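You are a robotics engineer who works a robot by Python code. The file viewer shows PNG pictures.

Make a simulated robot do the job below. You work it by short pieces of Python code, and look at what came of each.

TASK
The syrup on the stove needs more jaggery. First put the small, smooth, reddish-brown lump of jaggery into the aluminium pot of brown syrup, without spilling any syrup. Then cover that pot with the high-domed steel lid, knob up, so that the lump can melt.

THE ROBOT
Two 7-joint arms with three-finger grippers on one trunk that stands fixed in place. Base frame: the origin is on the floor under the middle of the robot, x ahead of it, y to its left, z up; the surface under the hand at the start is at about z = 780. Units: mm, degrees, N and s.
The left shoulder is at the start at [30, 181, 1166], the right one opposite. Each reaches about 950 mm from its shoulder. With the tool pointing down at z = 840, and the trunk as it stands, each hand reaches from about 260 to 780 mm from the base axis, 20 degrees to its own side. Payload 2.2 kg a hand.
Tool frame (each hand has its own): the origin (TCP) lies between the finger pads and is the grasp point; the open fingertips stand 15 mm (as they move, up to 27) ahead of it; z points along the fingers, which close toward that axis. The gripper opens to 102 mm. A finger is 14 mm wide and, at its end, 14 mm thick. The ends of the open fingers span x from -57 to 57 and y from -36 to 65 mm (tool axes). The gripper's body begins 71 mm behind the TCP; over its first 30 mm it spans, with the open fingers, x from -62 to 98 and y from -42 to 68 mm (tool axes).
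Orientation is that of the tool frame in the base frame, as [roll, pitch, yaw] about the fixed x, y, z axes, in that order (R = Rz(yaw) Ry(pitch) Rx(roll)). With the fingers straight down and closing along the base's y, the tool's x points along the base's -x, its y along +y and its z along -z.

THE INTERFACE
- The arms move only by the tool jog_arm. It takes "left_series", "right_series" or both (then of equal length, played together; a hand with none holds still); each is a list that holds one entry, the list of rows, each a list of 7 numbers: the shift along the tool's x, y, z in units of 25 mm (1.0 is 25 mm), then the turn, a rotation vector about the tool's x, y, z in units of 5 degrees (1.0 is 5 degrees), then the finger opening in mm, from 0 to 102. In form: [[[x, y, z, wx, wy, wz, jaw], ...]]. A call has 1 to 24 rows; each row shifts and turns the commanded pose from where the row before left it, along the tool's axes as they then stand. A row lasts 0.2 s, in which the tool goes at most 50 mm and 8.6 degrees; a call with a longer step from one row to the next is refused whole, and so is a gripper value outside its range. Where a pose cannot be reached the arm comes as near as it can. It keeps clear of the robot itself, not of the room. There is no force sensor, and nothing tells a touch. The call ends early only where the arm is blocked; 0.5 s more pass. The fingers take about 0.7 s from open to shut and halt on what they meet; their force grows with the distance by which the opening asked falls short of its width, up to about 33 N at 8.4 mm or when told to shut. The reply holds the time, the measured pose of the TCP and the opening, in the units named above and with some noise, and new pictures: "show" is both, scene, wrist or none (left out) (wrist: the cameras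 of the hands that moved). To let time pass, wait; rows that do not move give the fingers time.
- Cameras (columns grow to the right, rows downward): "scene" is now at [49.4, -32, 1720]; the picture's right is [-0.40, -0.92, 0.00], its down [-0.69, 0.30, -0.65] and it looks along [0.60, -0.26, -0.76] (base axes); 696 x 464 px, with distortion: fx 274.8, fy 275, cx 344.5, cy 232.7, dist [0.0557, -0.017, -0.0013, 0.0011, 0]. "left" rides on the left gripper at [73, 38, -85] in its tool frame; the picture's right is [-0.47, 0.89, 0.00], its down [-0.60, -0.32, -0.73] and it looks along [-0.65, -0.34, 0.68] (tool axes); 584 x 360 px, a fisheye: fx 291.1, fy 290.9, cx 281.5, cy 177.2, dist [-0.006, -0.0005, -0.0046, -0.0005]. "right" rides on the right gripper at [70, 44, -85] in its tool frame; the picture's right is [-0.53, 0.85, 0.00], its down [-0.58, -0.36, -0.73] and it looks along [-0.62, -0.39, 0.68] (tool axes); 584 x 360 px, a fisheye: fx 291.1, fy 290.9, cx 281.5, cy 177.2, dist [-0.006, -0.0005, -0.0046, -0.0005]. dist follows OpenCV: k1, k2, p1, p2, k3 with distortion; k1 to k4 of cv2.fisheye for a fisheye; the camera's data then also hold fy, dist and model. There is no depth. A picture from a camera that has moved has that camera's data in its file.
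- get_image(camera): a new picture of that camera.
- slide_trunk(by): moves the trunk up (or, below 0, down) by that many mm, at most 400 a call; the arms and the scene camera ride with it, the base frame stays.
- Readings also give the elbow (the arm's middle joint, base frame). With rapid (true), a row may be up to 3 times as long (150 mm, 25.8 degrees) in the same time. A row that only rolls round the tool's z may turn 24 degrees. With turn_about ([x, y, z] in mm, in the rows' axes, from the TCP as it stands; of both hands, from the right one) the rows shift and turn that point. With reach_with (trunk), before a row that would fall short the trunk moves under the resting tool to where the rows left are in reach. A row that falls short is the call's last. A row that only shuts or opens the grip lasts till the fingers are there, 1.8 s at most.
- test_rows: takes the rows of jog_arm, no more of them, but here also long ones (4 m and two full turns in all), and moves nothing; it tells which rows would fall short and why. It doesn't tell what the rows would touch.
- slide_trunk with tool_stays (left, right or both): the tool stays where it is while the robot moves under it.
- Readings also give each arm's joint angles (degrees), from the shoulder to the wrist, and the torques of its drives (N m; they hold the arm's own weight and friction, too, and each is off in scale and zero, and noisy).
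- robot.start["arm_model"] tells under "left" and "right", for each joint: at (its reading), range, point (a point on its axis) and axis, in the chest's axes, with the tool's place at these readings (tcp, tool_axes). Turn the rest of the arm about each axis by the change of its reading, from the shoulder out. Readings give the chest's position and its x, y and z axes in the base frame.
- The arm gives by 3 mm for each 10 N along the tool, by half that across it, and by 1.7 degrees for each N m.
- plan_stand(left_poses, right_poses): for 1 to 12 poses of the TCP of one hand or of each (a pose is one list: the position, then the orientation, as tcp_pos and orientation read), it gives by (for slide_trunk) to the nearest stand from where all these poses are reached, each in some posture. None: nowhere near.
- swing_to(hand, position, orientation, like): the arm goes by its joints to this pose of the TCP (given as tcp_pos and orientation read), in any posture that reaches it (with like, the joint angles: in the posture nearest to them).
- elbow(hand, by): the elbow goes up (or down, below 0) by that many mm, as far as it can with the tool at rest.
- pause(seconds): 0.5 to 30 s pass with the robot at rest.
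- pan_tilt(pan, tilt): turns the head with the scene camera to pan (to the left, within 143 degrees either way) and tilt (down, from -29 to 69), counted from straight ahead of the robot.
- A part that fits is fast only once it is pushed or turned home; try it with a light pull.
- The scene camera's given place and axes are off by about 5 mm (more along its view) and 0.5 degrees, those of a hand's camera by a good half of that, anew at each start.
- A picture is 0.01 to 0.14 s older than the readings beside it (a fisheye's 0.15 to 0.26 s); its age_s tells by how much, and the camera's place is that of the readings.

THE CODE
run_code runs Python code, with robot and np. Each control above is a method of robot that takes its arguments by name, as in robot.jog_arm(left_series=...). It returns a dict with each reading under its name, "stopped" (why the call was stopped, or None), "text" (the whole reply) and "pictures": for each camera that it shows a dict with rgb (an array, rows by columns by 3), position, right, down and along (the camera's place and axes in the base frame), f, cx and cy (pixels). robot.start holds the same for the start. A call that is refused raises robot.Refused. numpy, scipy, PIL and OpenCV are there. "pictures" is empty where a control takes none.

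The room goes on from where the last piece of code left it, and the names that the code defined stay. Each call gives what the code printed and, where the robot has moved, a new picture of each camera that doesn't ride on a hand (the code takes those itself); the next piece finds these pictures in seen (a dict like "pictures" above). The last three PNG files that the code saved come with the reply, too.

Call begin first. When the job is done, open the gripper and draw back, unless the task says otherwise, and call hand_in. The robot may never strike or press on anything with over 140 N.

Request:
begin()

```text
The code runs in /workdir/runs/start0.
time_s: 0.0
left_tcp_pos: [627.6, 275.7, 1253.4]
left_orientation: [180.0, -0.2, 179.9]
left_grip_width: 100.0
left_joint angles: [-2.0, 37.4, -4.1, 54.9, -20.1, 92.2, 1.2]
left_joint torques: [-7.41, -20.98, -13.43, -7.34, 0.1, -0.03, -0.1]
left_elbow: [276.1, 269.6, 1433.9]
right_tcp_pos: [550.5, -247.5, 1283.8]
right_orientation: [-179.9, -0.2, 180.0]
right_grip_width: 99.5
right_joint angles: [-6.4, 16.2, 11.4, 65.1, -19.9, 89.6, 6.9]
right_joint torques: [-5.4, -15.37, -12.46, -8.19, -0.16, -0.17, -0.09]
right_elbow: [201.8, -277.0, 1480.3]
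trunk travel left (down, up): [-250.0, 290.0]
chest position: [3.6, -0.1, 1163.6]
chest axes: [[1.0, -0.0002, -0.0035], [0.0002, 1.0, 0.0], [0.0035, 0.0, 1.0]]
head pan, tilt: [-23.6, 49.1]
at 0 s; pictures: scene
```

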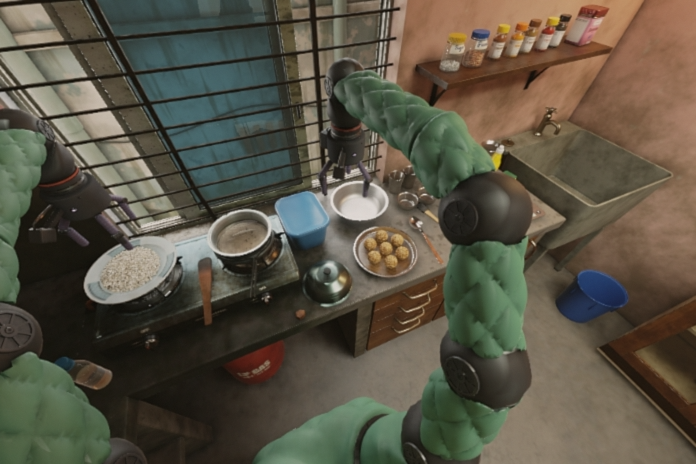

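```python
import json, cv2
from PIL import Image
for k,v in robot.start.items():
    if k not in('pictures','text'): print(k,v)
print(robot.start['pictures'].keys())
p=robot.start['pictures']['scene']
print({k:v for k,v in p.items() if k!='rgb'})
im=Image.fromarray(p['rgb']).crop((170,170,450,350)).resize((1400,900),Image.BICUBIC); im.save('s0.png')
for c in ('left','right'):
    r=robot.get_image(camera=c)
    q=r['pictures'][c]
    print({k:v for k,v in q.items() if k!='rgb'})
    Image.fromarray(q['rgb']).resize((1168,720),Image.BICUBIC).save(c+'.png')
```

```text
stopped None
time_s 0.0
left_tcp_pos [627.6, 275.7, 1253.4]
left_orientation [180.0, -0.2, 179.9]
left_grip_width 100.0
left_joint angles [-2.0, 37.4, -4.1, 54.9, -20.1, 92.2, 1.2]
left_joint torques [-7.41, -20.98, -13.43, -7.34, 0.1, -0.03, -0.1]
left_elbow [276.1, 269.6, 1433.9]
right_tcp_pos [550.5, -247.5, 1283.8]
right_orientation [-179.9, -0.2, 180.0]
right_grip_width 99.5
right_joint angles [-6.4, 16.2, 11.4, 65.1, -19.9, 89.6, 6.9]
right_joint torques [-5.4, -15.37, -12.46, -8.19, -0.16, -0.17, -0.09]
right_elbow [201.8, -277.0, 1480.3]
trunk travel left (down, up) [-250.0, 290.0]
chest position [3.6, -0.1, 1163.6]
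chest axes [[1.0, -0.0002, -0.0035], [0.0002, 1.0, 0.0], [0.0035, 0.0, 1.0]]
head pan, tilt [-23.6, 49.1]
arm_model {'left': {'at': [-1.99, 37.42, -4.13, 54.93, -20.06, 92.22, 1.24], 'range': [[-129.0, 129.0], [-84.0, 118.0], [-26.0, 95.0], [2.0, 147.0], [-164.0, 164.0], [-115.0, 115.0], [-172.0, 172.0]], 'point': [[26.5, 123.8, -155.9], [25.9, 181.2, 1.4], [139.1, 228.5, 142.9], [273.1, 270.6, 272.3], [382.3, 281.2, 312.9], [617.0, 276.1, 323.4], [617.4, 276.1, 253.4]], 'axis': [[-0.0033, 0.3429, 0.9394], [0.0359, 0.9388, -0.3425], [0.0359, 0.9388, -0.3425], [0.0359, 0.9388, -0.3425], [-0.9988, 0.0219, -0.0446], [0.0219, 0.9998, 0.0002], [-0.0059, -0.0001, 1.0]], 'slides': [False, False, False, False, False, False, False], 'tcp': [618.4, 276.1, 94.9], 'tool_axes': [[-1.0, 0.0002, -0.0059], [0.0002, 1.0, 0.0001], [0.0059, 0.0001, -1.0]]}, 'right': {'at': [-6.38, 16.18, 11.38, 65.07, -19.94, 89.57, 6.9], 'range': [[-129.0, 129.0], [-84.0, 118.0], [-26.0, 95.0], [2.0, 147.0], [-164.0, 164.0], [-115.0, 115.0], [-172.0, 172.0]], 'point': [[26.5, -123.8, -155.9], [25.9, -181.3, 1.4], [77.2, -237.5, 172.5], [196.2, -275.8, 316.9], [307.6, -275.4, 352.5], [540.9, -247.2, 352.1], [541.4, -247.2, 282.1]], 'axis': [[0.0033, 0.3429, -0.9394], [-0.1123, 0.9335, 0.3404], [-0.1123, 0.9335, 0.3404], [-0.1123, 0.9335, 0.3404], [0.9928, 0.12, -0.0015], [-0.12, 0.9928, -0.0007], [0.0061, 0.0, -1.0]], 'slides': [False, False, False, False, False, False, False], 'tcp': [542.3, -247.2, 123.6], 'tool_axes': [[-1.0, 0.0002, -0.0061], [0.0002, 1.0, 0.0], [0.0061, 0.0, -1.0]]}}
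dict_keys(['scene', 'right', 'left'])
{'position': array([  49.4,  -32. , 1720. ]), 'right': array([-0.4001, -0.9165,  0.0014]), 'down': array([-0.6946,  0.3022, -0.6528]), 'along': array([ 0.5978, -0.2622, -0.7575]), 'f': 274.8, 'cx': 344.5, 'cy': 232.7, 'fy': 275.0, 'dist': array([ 0.0557, -0.017 , -0.0013,  0.0011,  0.    ]), 'model': 'radial', 'age_s': 0.045}
{'position': array([ 554.3,  316.9, 1338.7]), 'right': array([0.4661, 0.8848, 0.0012]), 'down': array([ 0.6033, -0.3188,  0.731 ]), 'along': array([ 0.6472, -0.34  , -0.6824]), 'f': 291.1, 'cx': 281.5, 'cy': 177.2, 'fy': 290.9, 'dist': array([-0.006 , -0.0005, -0.0046, -0.0005]), 'model': 'fisheye', 'age_s': 0.231}
{'position': array([ 480.9, -202. , 1366.7]), 'right': array([ 0.5346,  0.8451, -0.0023]), 'down': array([ 0.5781, -0.3638,  0.7304]), 'along': array([ 0.6164, -0.3918, -0.683 ]), 'f': 291.1, 'cx': 281.5, 'cy': 177.2, 'fy': 290.9, 'dist': array([-0.006 , -0.0005, -0.0046, -0.0005]), 'model': 'fisheye', 'age_s': 0.194}
at 0 s; pictures: s0.png, left.png, right.png
```

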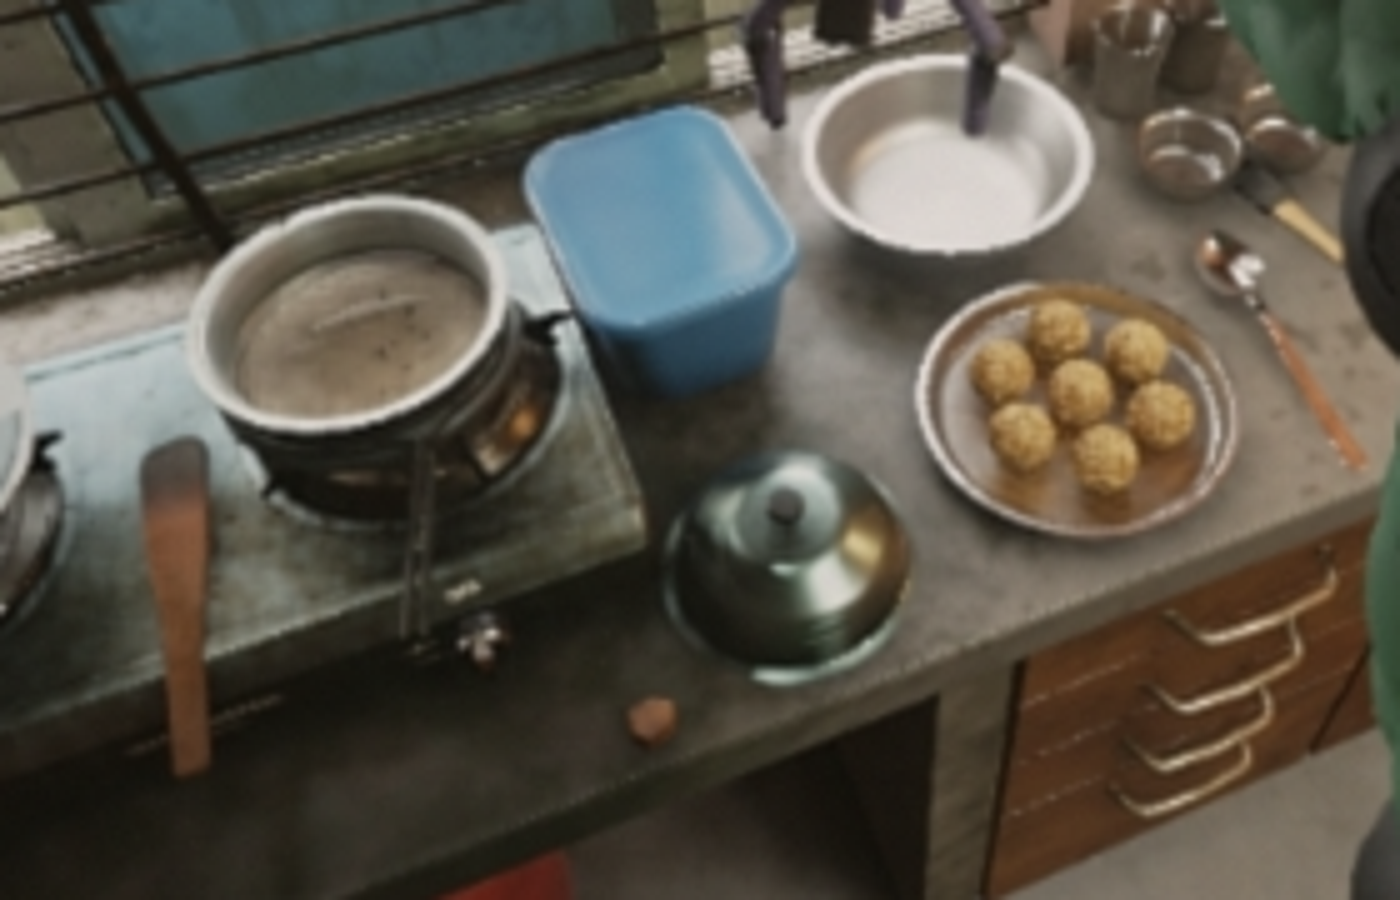

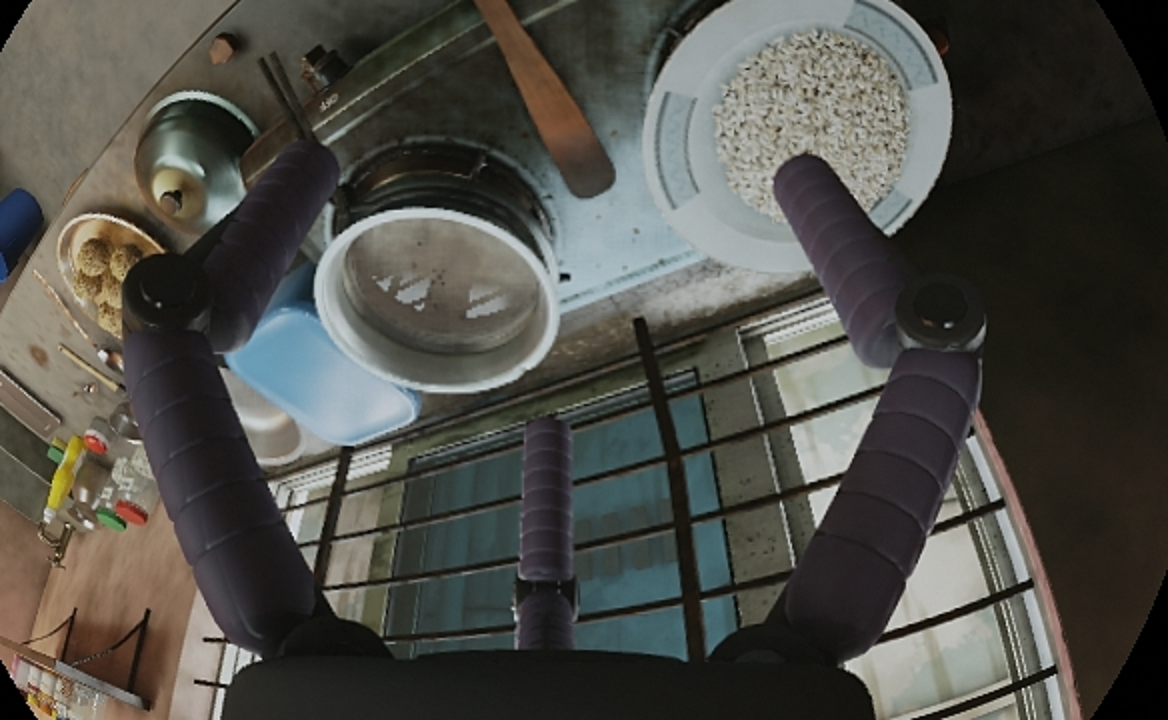

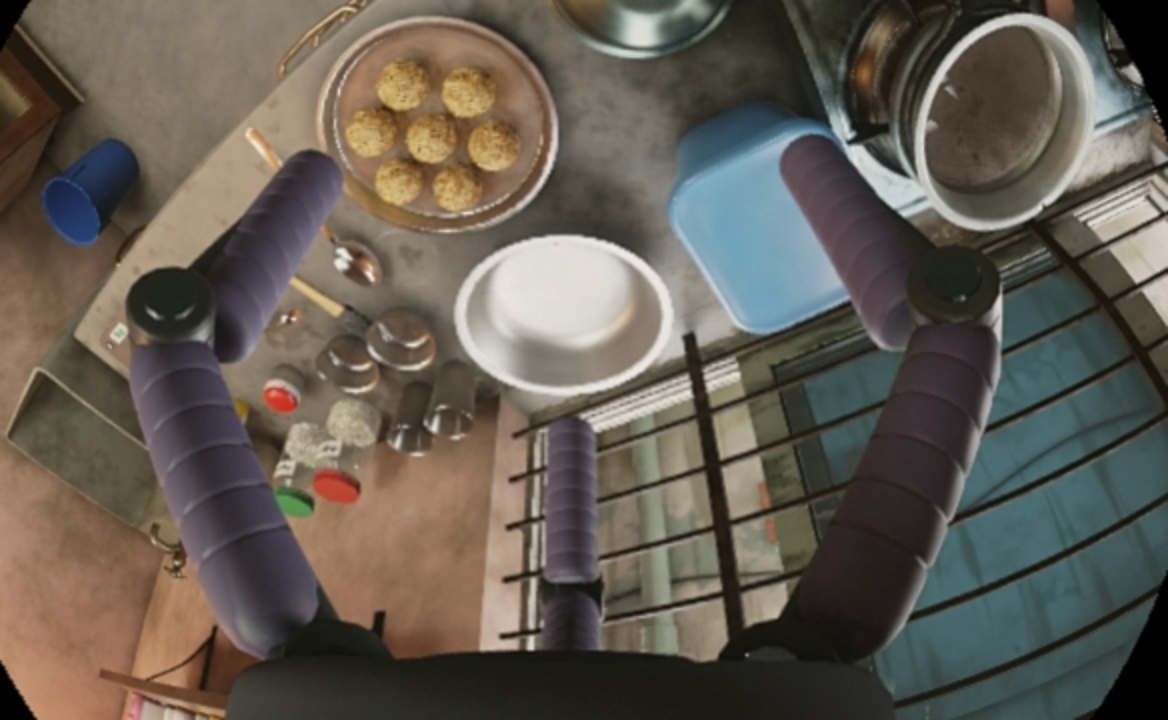

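```python
from scipy.spatial.transform import Rotation as Rot
from scipy.optimize import least_squares
from PIL import ImageDraw
def camR(p):
    R=np.array([p['right'],p['down'],p['along']],float).T
    u,s,vt=np.linalg.svd(R); return u@vt
def Kof(p): return np.array([[p['f'],0,p['cx']],[0,p.get('fy',p['f']),p['cy']],[0,0,1.]])
def ray(p,uv):
    uv=np.array(uv,float).reshape(-1,1,2)
    if p['model']=='fisheye':
        x=(uv[:,0,0]-p['cx'])/p['f']; y=(uv[:,0,1]-p['cy'])/p['fy']
        td=np.hypot(x,y); t=td.copy(); k=p['dist']
        for i in range(20):
            t=td/(1+k[0]*t**2+k[1]*t**4+k[2]*t**6+k[3]*t**8)
        d=np.stack([np.sin(t)*x/np.maximum(td,1e-9),np.sin(t)*y/np.maximum(td,1e-9),np.cos(t)],1)
    else:
        n=cv2.undistortPoints(uv,Kof(p),np.array(p['dist'],float))[:,0]
        d=np.c_[n,np.ones(len(n))]; d/=np.linalg.norm(d,axis=1)[:,None]
    return d@camR(p).T
def proj(p,X):
    X=np.array(X,float).reshape(-1,3); c=(X-p['position'])@camR(p)
    if p['model']=='fisheye':
        r=np.hypot(c[:,0],c[:,1]); t=np.arctan2(r,c[:,2]); k=p['dist']
        td=t*(1+k[0]*t**2+k[1]*t**4+k[2]*t**6+k[3]*t**8)
        return np.c_[p['cx']+p['f']*td*c[:,0]/r,p['cy']+p['fy']*td*c[:,1]/r]
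    return cv2.projectPoints(c,np.zeros(3),np.zeros(3),Kof(p),np.array(p['dist'],float))[0][:,0]
def onz(p,uv,z):
    d=ray(p,uv); t=(z-p['position'][2])/d[:,2]; return p['position']+d*t[:,None]
def tri(obs):
    A=np.zeros((3,3));b=np.zeros(3)
    for p,uv in obs:
        d=ray(p,uv)[0]; M=np.eye(3)-np.outer(d,d); A+=M;b+=M@p['position']
    X=np.linalg.solve(A,b)
    return X,[np.round(proj(p,X)[0]-uv,1) for p,uv in obs]
np.set_printoptions(precision=1,suppress=True)
S0=robot.start['pictures']['scene'];L0=robot.start['pictures']['left'];R0=robot.start['pictures']['right']
def sc(u,v): return ((u+.5)/5-.5+170,(v+.5)/5-.5+170)
def w2(u,v): return ((u+.5)/2-.5,(v+.5)/2-.5)
print('lump',tri([(S0,sc(652,720)),(L0,w2(222,48))]))
print('knob',tri([(S0,sc(785,507)),(L0,w2(170,202))]))
print('ladoo',tri([(S0,sc(1080,392)),(R0,w2(431,138))]))
def fitcircle(obs,x0):
    def res(x):
        out=[]
        for p,uv in obs:
            P=onz(p,uv,x[2]); out+=list(np.hypot(P[:,0]-x[0],P[:,1]-x[1])-x[3])
        return out
    r=least_squares(res,x0); return r.x,np.array(r.fun)
print(fitcircle([(S0,[sc(*a) for a in [(188,345),(370,196),(508,280),(320,433),(440,395),(250,240)]]),
 (L0,[w2(*a) for a in [(315,285),(420,208),(559,305),(455,392),(360,360),(520,243)]]),
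 (R0,[w2(*a) for a in [(914,150),(1020,13),(1095,105),(990,230),(950,50)]])],[600,100,950,90]))
print('lid rim',onz(S0,[sc(662,575),sc(915,560),sc(790,686)],780))
```

```text
lump (array([501.3, -56.8, 783.4]), [array([-0.1,  0.3]), array([-0.1,  0.6])])
knob (array([ 588.4, -196.1,  853.2]), [array([ 0. , -0.1]), array([ 0. , -0.1])])
ladoo (array([ 631.6, -473.2,  793.5]), [array([-0.9,  0.5]), array([-1.6,  1.3])])
(array([805.7,  55. , 965.7, 111.1]), array([-5.3,  2.7,  4.6,  2.4,  6.2, -2.5, -0.4, -1.2,  0.3, -0.5, -4.7,
       -1.4, -4.4, -0.9,  5.6,  3. , -3.4]))
lid rim [[ 613.8 -100.1  780. ]
 [ 547.4 -285.4  780. ]
 [ 488.5 -157.7  780. ]]
at 0 s; pictures: none, as the robot has not moved
```

```python
r=robot.pan_tilt(pan=0,tilt=50)
print(r['text'])
S1=r['pictures']['scene']
def crop(p,box,s,name,pts=None):
    im=Image.fromarray(p['rgb']).crop(box).resize(((box[2]-box[0])*s,(box[3]-box[1])*s),Image.BICUBIC)
    if pts is not None:
        d=ImageDraw.Draw(im)
        for u,v in proj(p,pts):
            x=(u+.5-box[0])*s-.5;y=(v+.5-box[1])*s-.5
            d.ellipse((x-1.5,y-1.5,x+1.5,y+1.5),fill=(255,0,0))
    im.save(name); return im
def circ(x,y,z,r,n=48):
    a=np.linspace(0,2*np.pi,n,endpoint=False); return np.c_[x+r*np.cos(a),y+r*np.sin(a),np.full(n,z)]
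C=circ(805.7,55,965.7,111)
crop(S1,(250,160,470,340),6,'a.png',C)
crop(L0,(130,50,310,210),6,'b.png',C)
crop(R0,(400,0,580,130),6,'c.png',C)
```

```text
time_s: 1.3
left_tcp_pos: [627.4, 275.8, 1253.5]
left_orientation: [180.0, -0.2, 179.9]
left_grip_width: 100.0
left_joint angles: [-2.0, 37.4, -4.1, 54.9, -20.1, 92.3, 1.2]
left_joint torques: [-6.9, -21.5, -13.75, -6.84, 0.04, -0.08, -0.01]
left_elbow: [276.1, 269.6, 1433.9]
right_tcp_pos: [550.4, -247.1, 1283.9]
right_orientation: [-179.9, -0.2, 180.0]
right_grip_width: 99.5
right_joint angles: [-6.4, 16.2, 11.4, 65.1, -19.9, 89.6, 6.9]
right_joint torques: [-5.71, -16.2, -12.17, -8.83, -0.07, -0.17, -0.21]
right_elbow: [201.8, -277.0, 1480.3]
trunk travel left (down, up): [-250.0, 290.0]
chest position: [3.6, -0.1, 1163.6]
chest axes: [[1.0, 0.0, -0.0035], [0.0, 1.0, 0.0], [0.0035, 0.0, 1.0]]
head pan, tilt: [-0.1, 49.9]
at 1 s; pictures: scene, a.png, b.png, c.png
```

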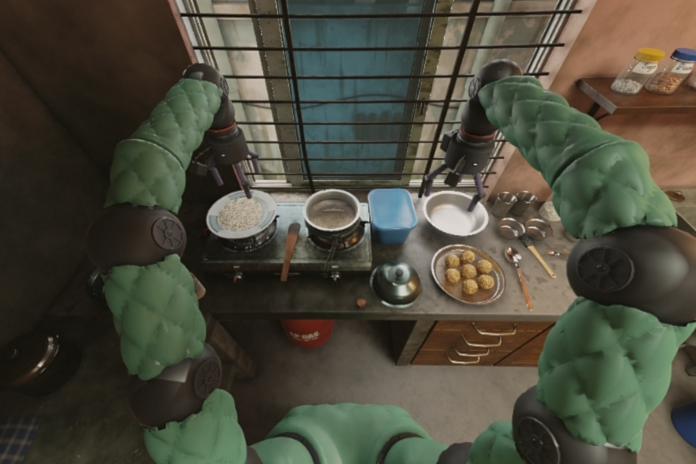

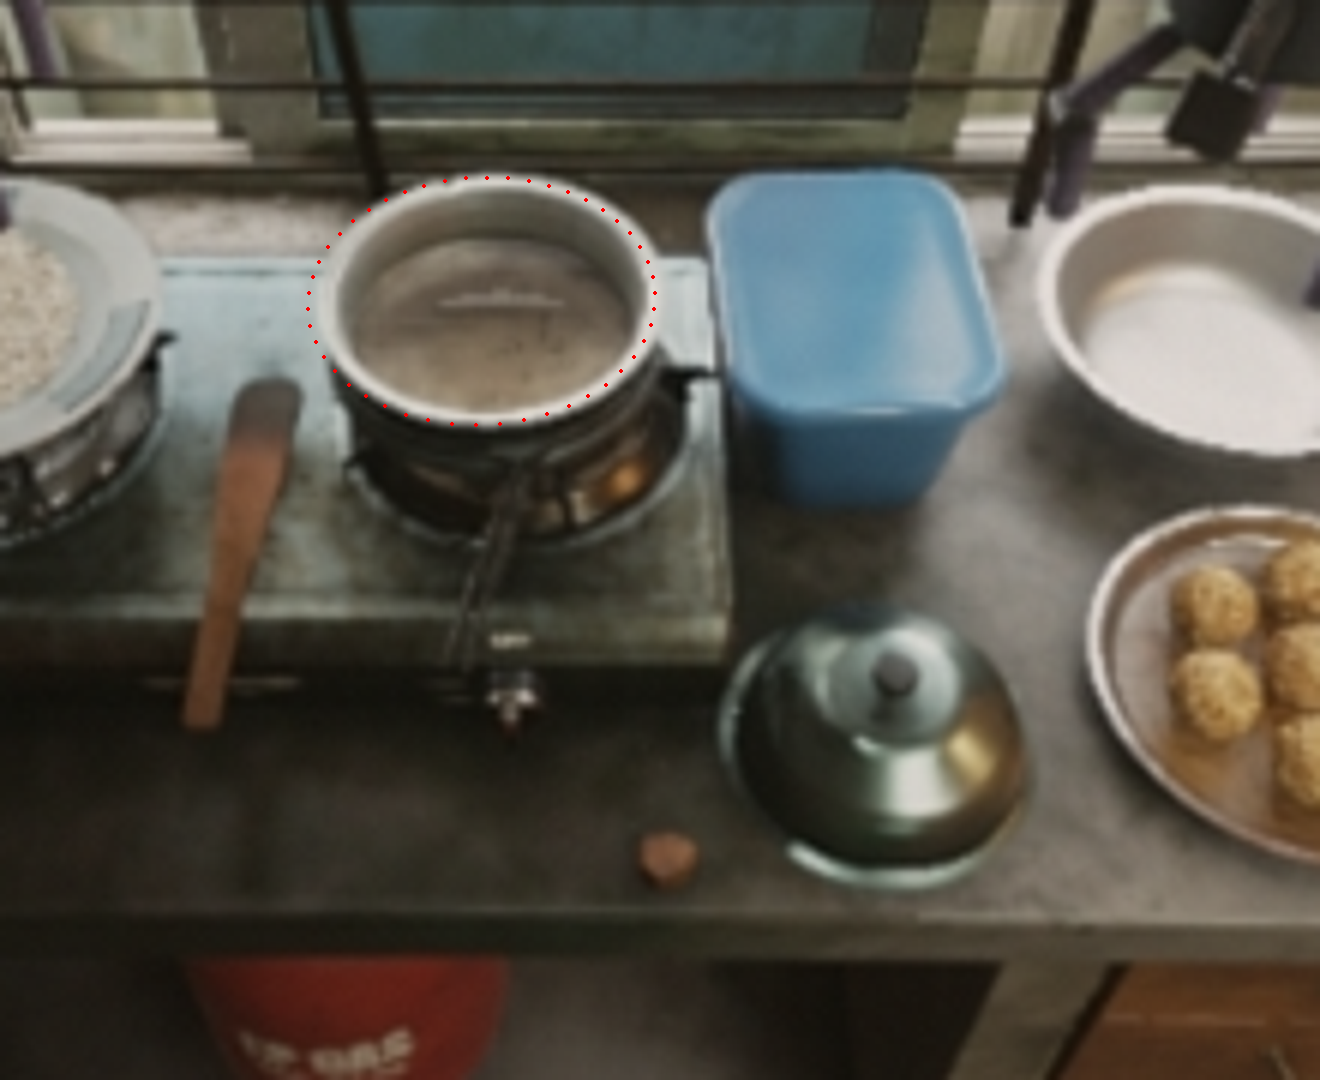

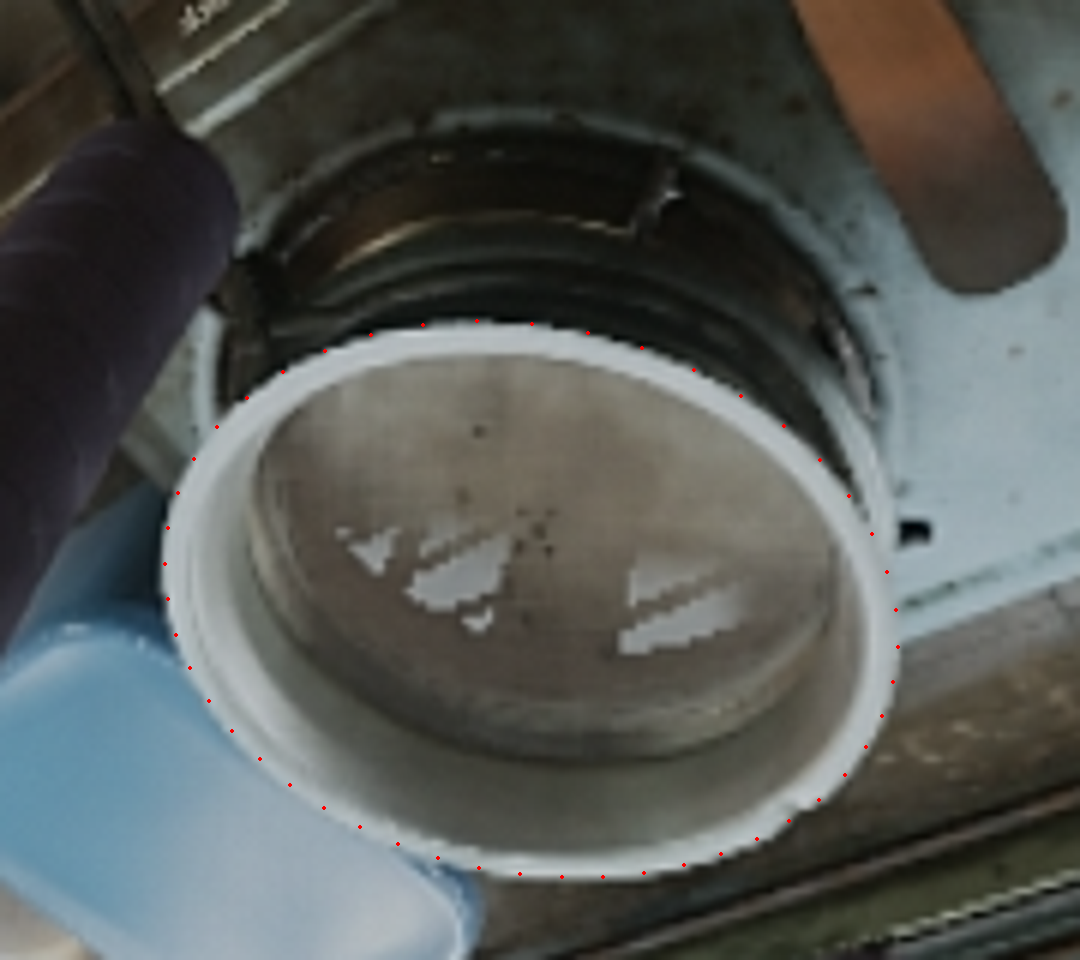

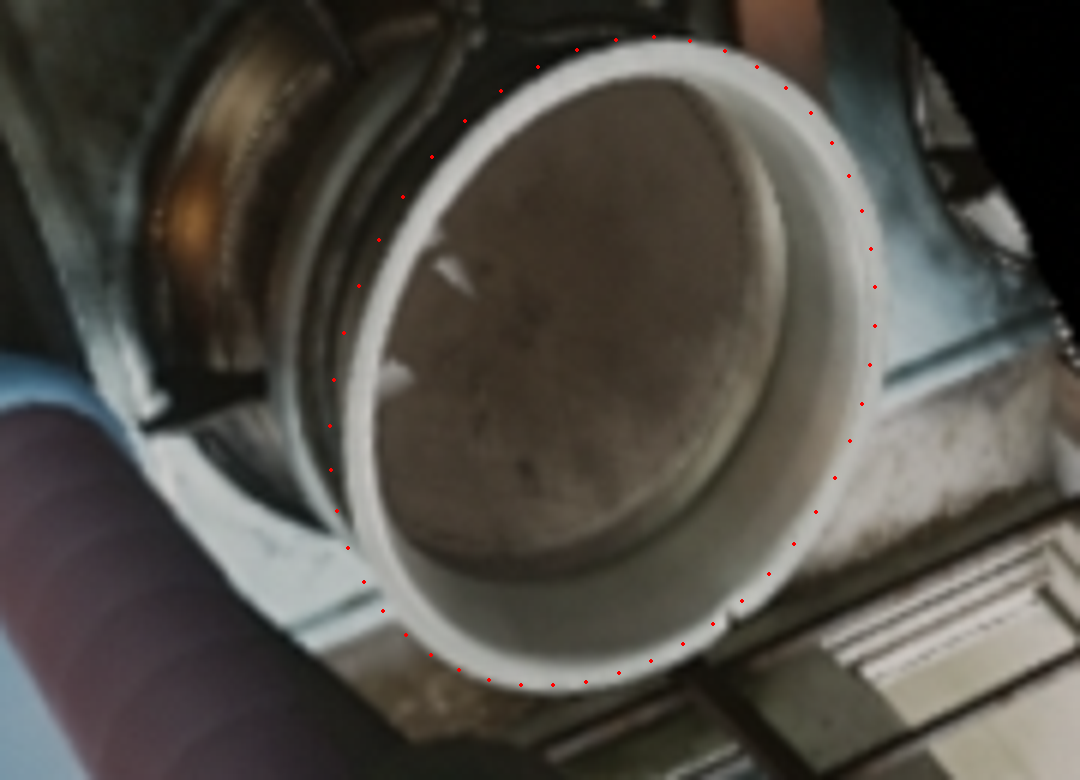

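```python
r=robot.pan_tilt(pan=55,tilt=50); Image.fromarray(r['pictures']['scene']['rgb']).resize((1392,928),Image.BICUBIC).save('a.png')
r=robot.pan_tilt(pan=-55,tilt=45); Image.fromarray(r['pictures']['scene']['rgb']).resize((1392,928),Image.BICUBIC).save('b.png')
r=robot.pan_tilt(pan=-3,tilt=52); S2=r['pictures']['scene']
def Rm(o): return Rot.from_euler('xyz',o,degrees=True).as_matrix()
def eul(R): return Rot.from_matrix(R).as_euler('xyz',degrees=True)
Rdown=np.diag([-1.,1,-1])
def Rtool(az=0,tilt=0,roll=0):
    # fingers lean by tilt toward azimuth az; roll about tool z
    return (Rot.from_euler('z',az,degrees=True)*Rot.from_euler('y',-tilt,degrees=True)).as_matrix()@Rdown@Rot.from_euler('z',roll,degrees=True).as_matrix()
print(Rtool(0,30))
for t in (0,10,15,20,25,30,35):
    for h,az in (('left',-9),('right',17)):
        try:
            q=robot.plan_stand(**{h+'_poses':[[805,55,1040]+list(map(float,eul(Rtool(az,t))))]})
            print(t,h,q['text'][:200])
        except Exception as e: print(t,h,e)
```

```text
[[-0.9  0.   0.5]
 [ 0.   1.   0. ]
 [-0.5  0.  -0.9]]
0 left by: None
0 right by: None
10 left by: None
10 right by: None
15 left by: None
15 right by: None
20 left by: None
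20 right by: None
25 left by: 100.0
25 right by: None
30 left by: 0.0
30 right by: None
35 left by: 0.0
35 right by: 0.0
at 7 s; pictures: scene, a.png, b.png
```

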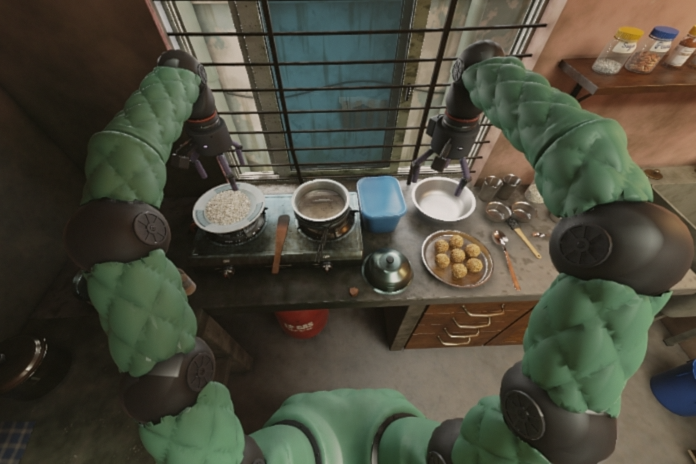

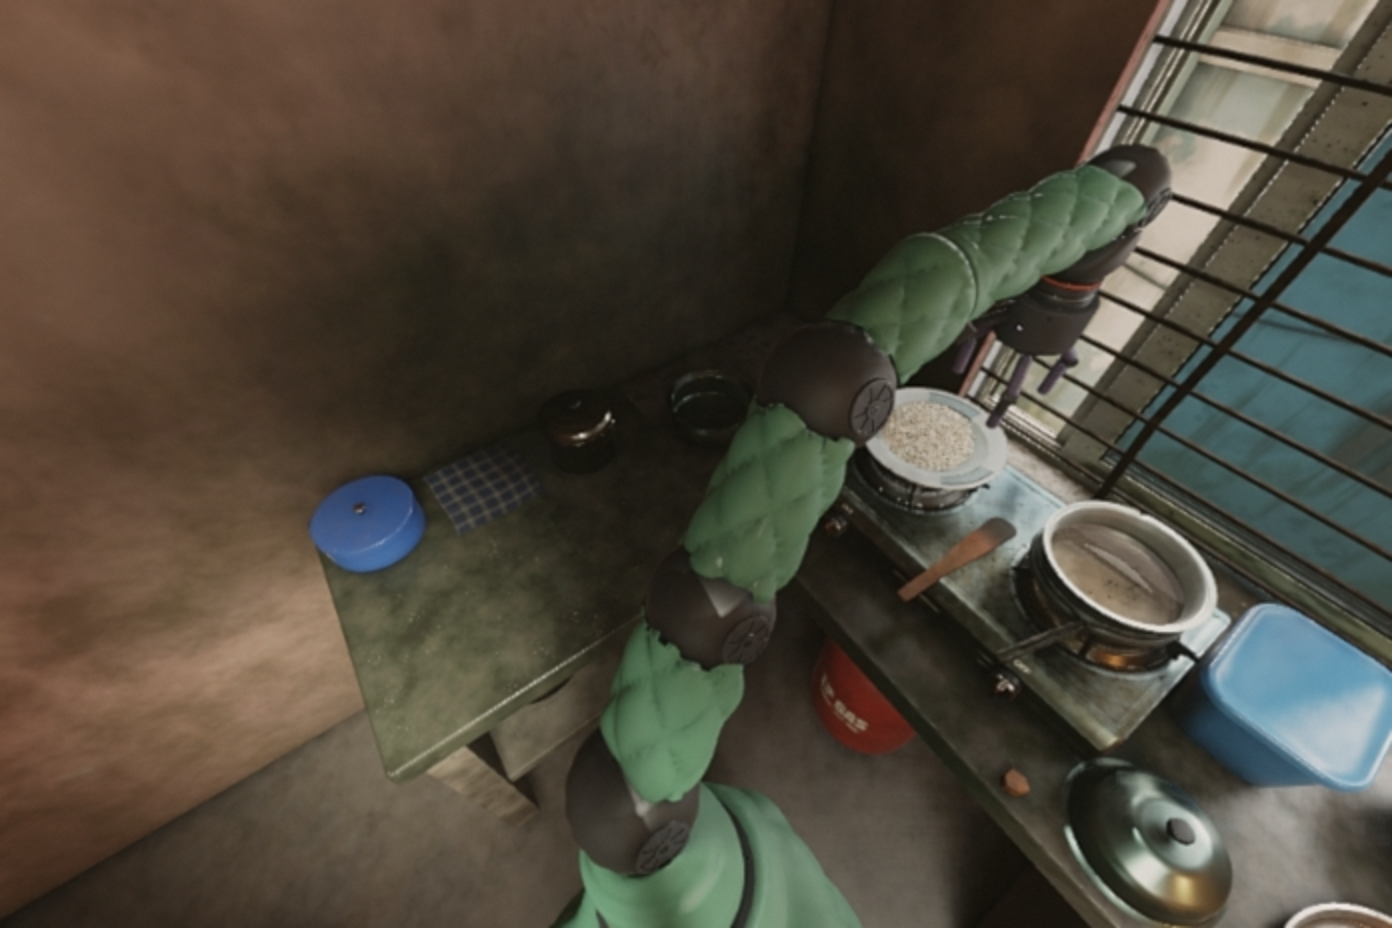

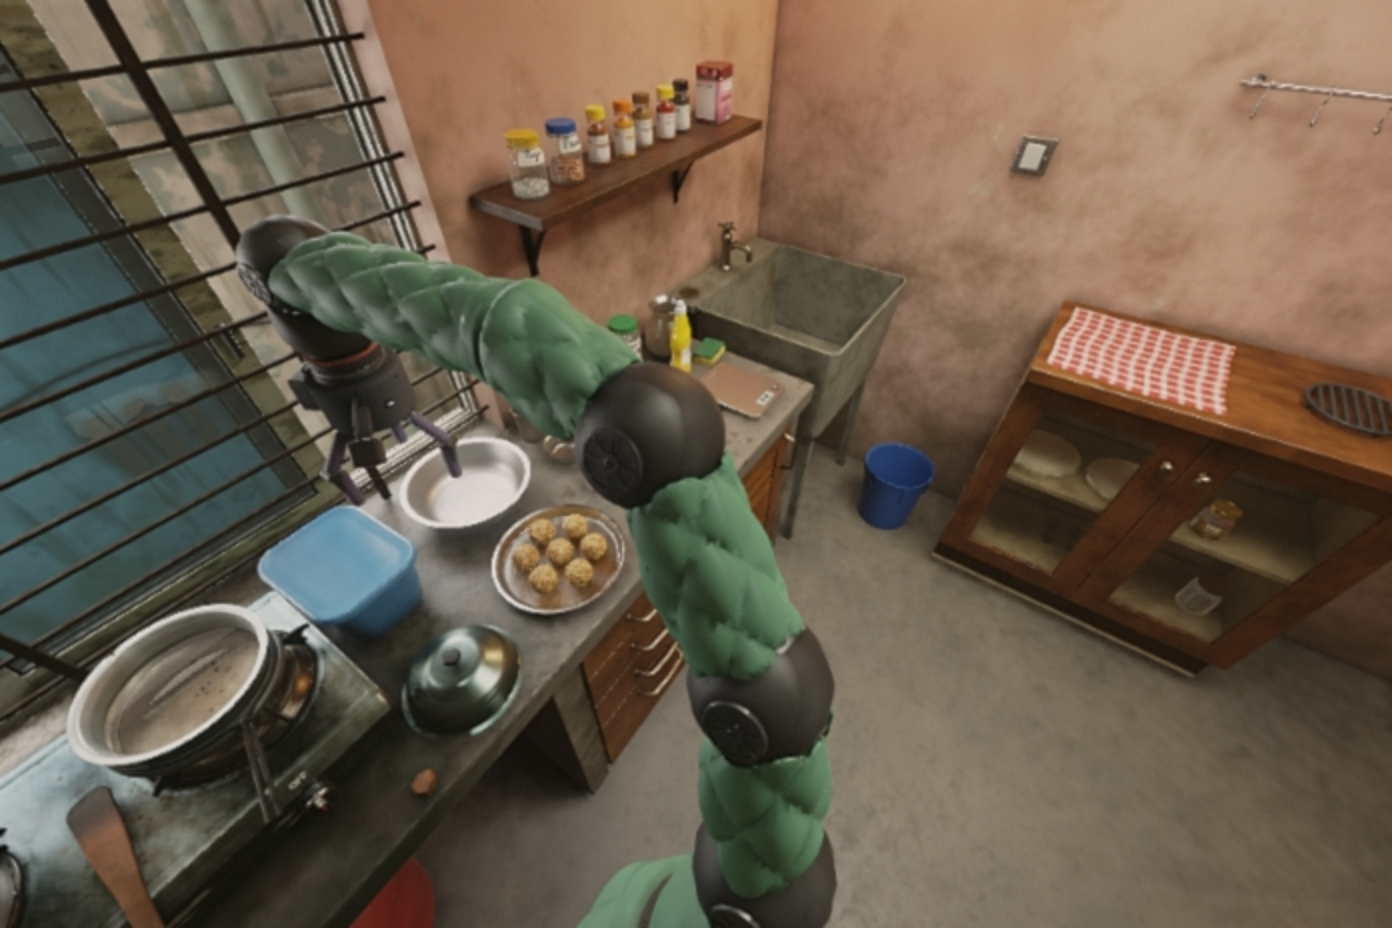

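```python
last={}
def rd(r=None):
    global last
    if r is None: r=robot.get_image(camera='scene')
    if 'left_tcp_pos' in r: last=r
    return r
grip={'left':100.,'right':100.}
def pose(h): return np.array(last[h+'_tcp_pos'],float),Rm(last[h+'_orientation'])
def mkrows(p0,R0_,way,g,step=25,astep=5):
    rows=[];p=np.array(p0,float);R=R0_
    for (p1,R1) in way:
        p1=np.array(p1,float)
        rv=Rot.from_matrix(R.T@R1).as_rotvec()
        n=max(1,int(np.ceil(max(np.linalg.norm(p1-p)/step,np.degrees(np.linalg.norm(rv))/astep))))
        dp=(p1-p)/n
        for i in range(n):
            rows.append([float(x) for x in list(R.T@dp/25)+list(np.degrees(rv/n)/5)+[g]])
            R=R@Rot.from_rotvec(rv/n).as_matrix()
        p=p1
    return rows
def status(h):
    p,R=pose(h); print(h,p,np.array(last[h+'_orientation']),'grip',last[h+'_grip_width'],'q',last[h+'_joint angles'],'elb',last[h+'_elbow'],'chest',last['chest position'][2],'stop',last.get('stopped'))
def move(h,p1,R1=None,g=None,step=25,astep=5,quiet=False):
    p,R=pose(h)
    if R1 is None: R1=R
    if g is not None: grip[h]=g
    rows=mkrows(p,R,[(p1,R1)],grip[h],step,astep)
    for i in range(0,len(rows),24):
        r=rd(robot.jog_arm(**{h+'_series':[rows[i:i+24]]}))
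        if r['stopped']: print('STOP',r['stopped']);break
    p,R=pose(h)
    if not quiet:
        status(h); print('  err',p-np.array(p1),np.degrees(Rot.from_matrix(R@R1.T).as_rotvec()))
    return r
def test(h,way,step=25,astep=5):
    p,R=pose(h); rows=mkrows(p,R,way,grip[h],1e4,1e3)
    return robot.test_rows(**{h+'_series':[rows]})['text']
def snap(c,name=None,s=2):
    r=robot.get_image(camera=c); q=r['pictures'][c]
    if name: Image.fromarray(q['rgb']).resize((q['rgb'].shape[1]*s,q['rgb'].shape[0]*s),Image.BICUBIC).save(name)
    return q
rd(r)
print(test('right',[([480,-130,1000],Rtool(20,10))]))
print(test('right',[([480,-130,1000],Rtool(20,10)),([470,-130,900],Rtool(20,10))]))
```

```text
every row is in reach
every row is in reach
at 7 s; pictures: scene
```

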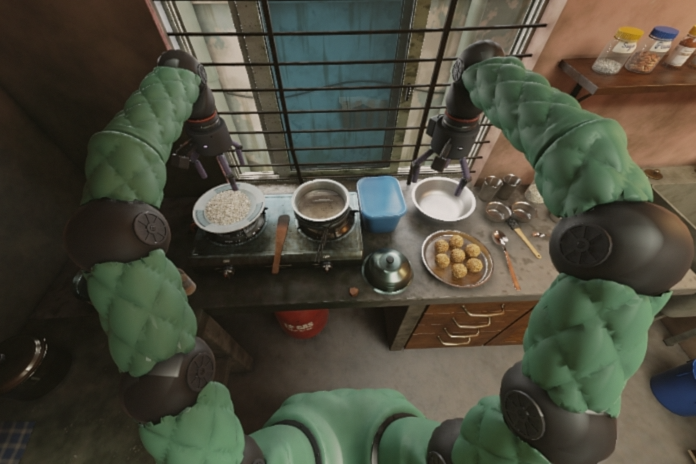

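```python
move('right',[450,-130,1000],Rtool(20,0))
RA=snap('right','a.png')
move('right',[450,-130,900],Rtool(20,0))
RB=snap('right','b.png')
```

```text
right [ 450.8 -131.2 1001.6] [-179.9    0.1 -160. ] grip 99.5 q [-9.5, 6.6, 37.2, 98.1, -28.7, 44.9, 11.1] elb [204.1, -253.8, 1454.2] chest 1163.6 stop None
  err [ 0.8 -1.2  1.6] [-0.1 -0.1 -0. ]
right [ 448.8 -129.5  901.2] [-179.9    0.1 -160. ] grip 99.5 q [-5.0, 15.0, 44.6, 94.0, -37.8, 33.9, 18.0] elb [257.4, -246.7, 1402.7] chest 1163.6 stop None
  err [-1.2  0.5  1.2] [-0.1 -0.1 -0. ]
at 12 s; pictures: scene, a.png, b.png
```

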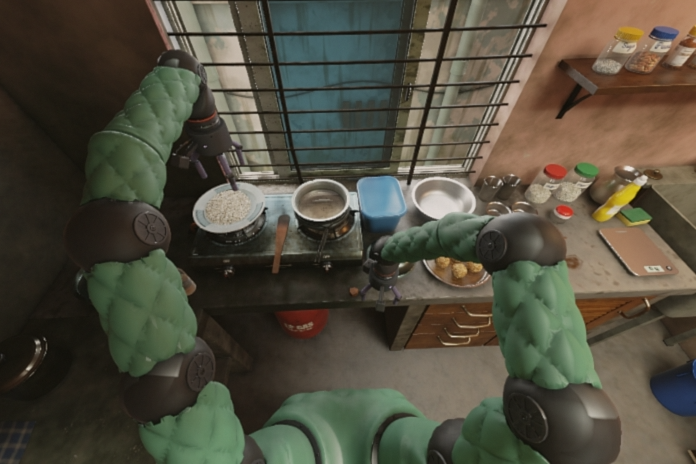

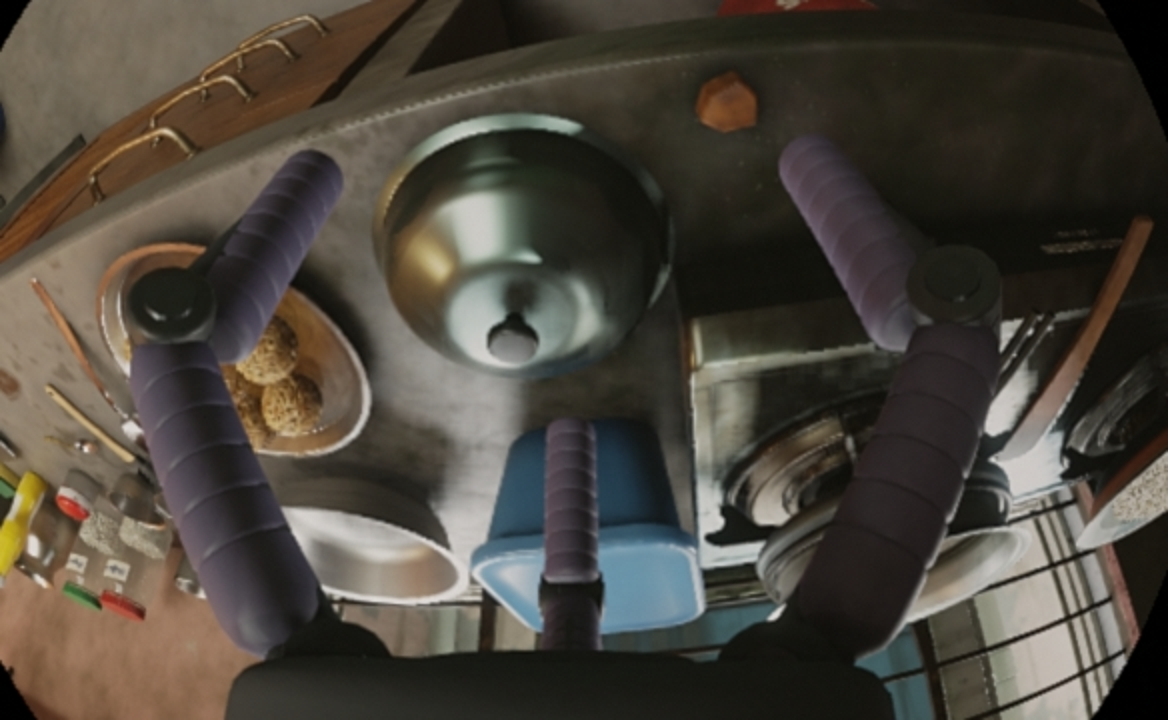

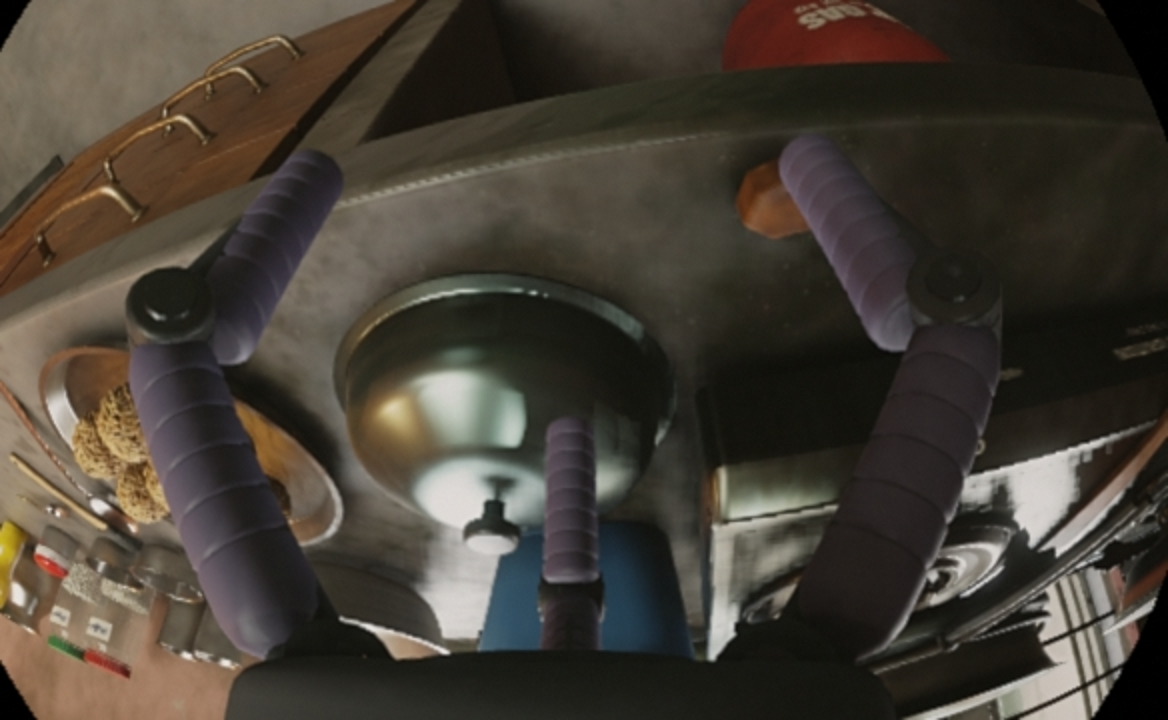

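```python
print(tri([(RA,w2(512,346)),(RB,w2(491,543))]))
crop(RA,(180,50,345,200),7,'a.png')
crop(RB,(160,130,345,290),7,'b.png')
move('right',[545,-175,900],Rtool(20,0))
RC=snap('right','c.png')
```

```text
(array([ 558.9, -179.8,  893.2]), [array([-0.7, -0.1]), array([0.9, 0.1])])
right [ 544.4 -174.4  897.5] [ 180.     0.1 -160. ] grip 99.5 q [0.7, 27.9, 35.4, 79.5, -31.3, 41.1, 3.7] elb [304.6, -259.1, 1368.1] chest 1163.6 stop None
  err [-0.6  0.6 -2.5] [ 0.  -0.1  0. ]
at 14 s; pictures: scene, a.png, b.png, c.png
```

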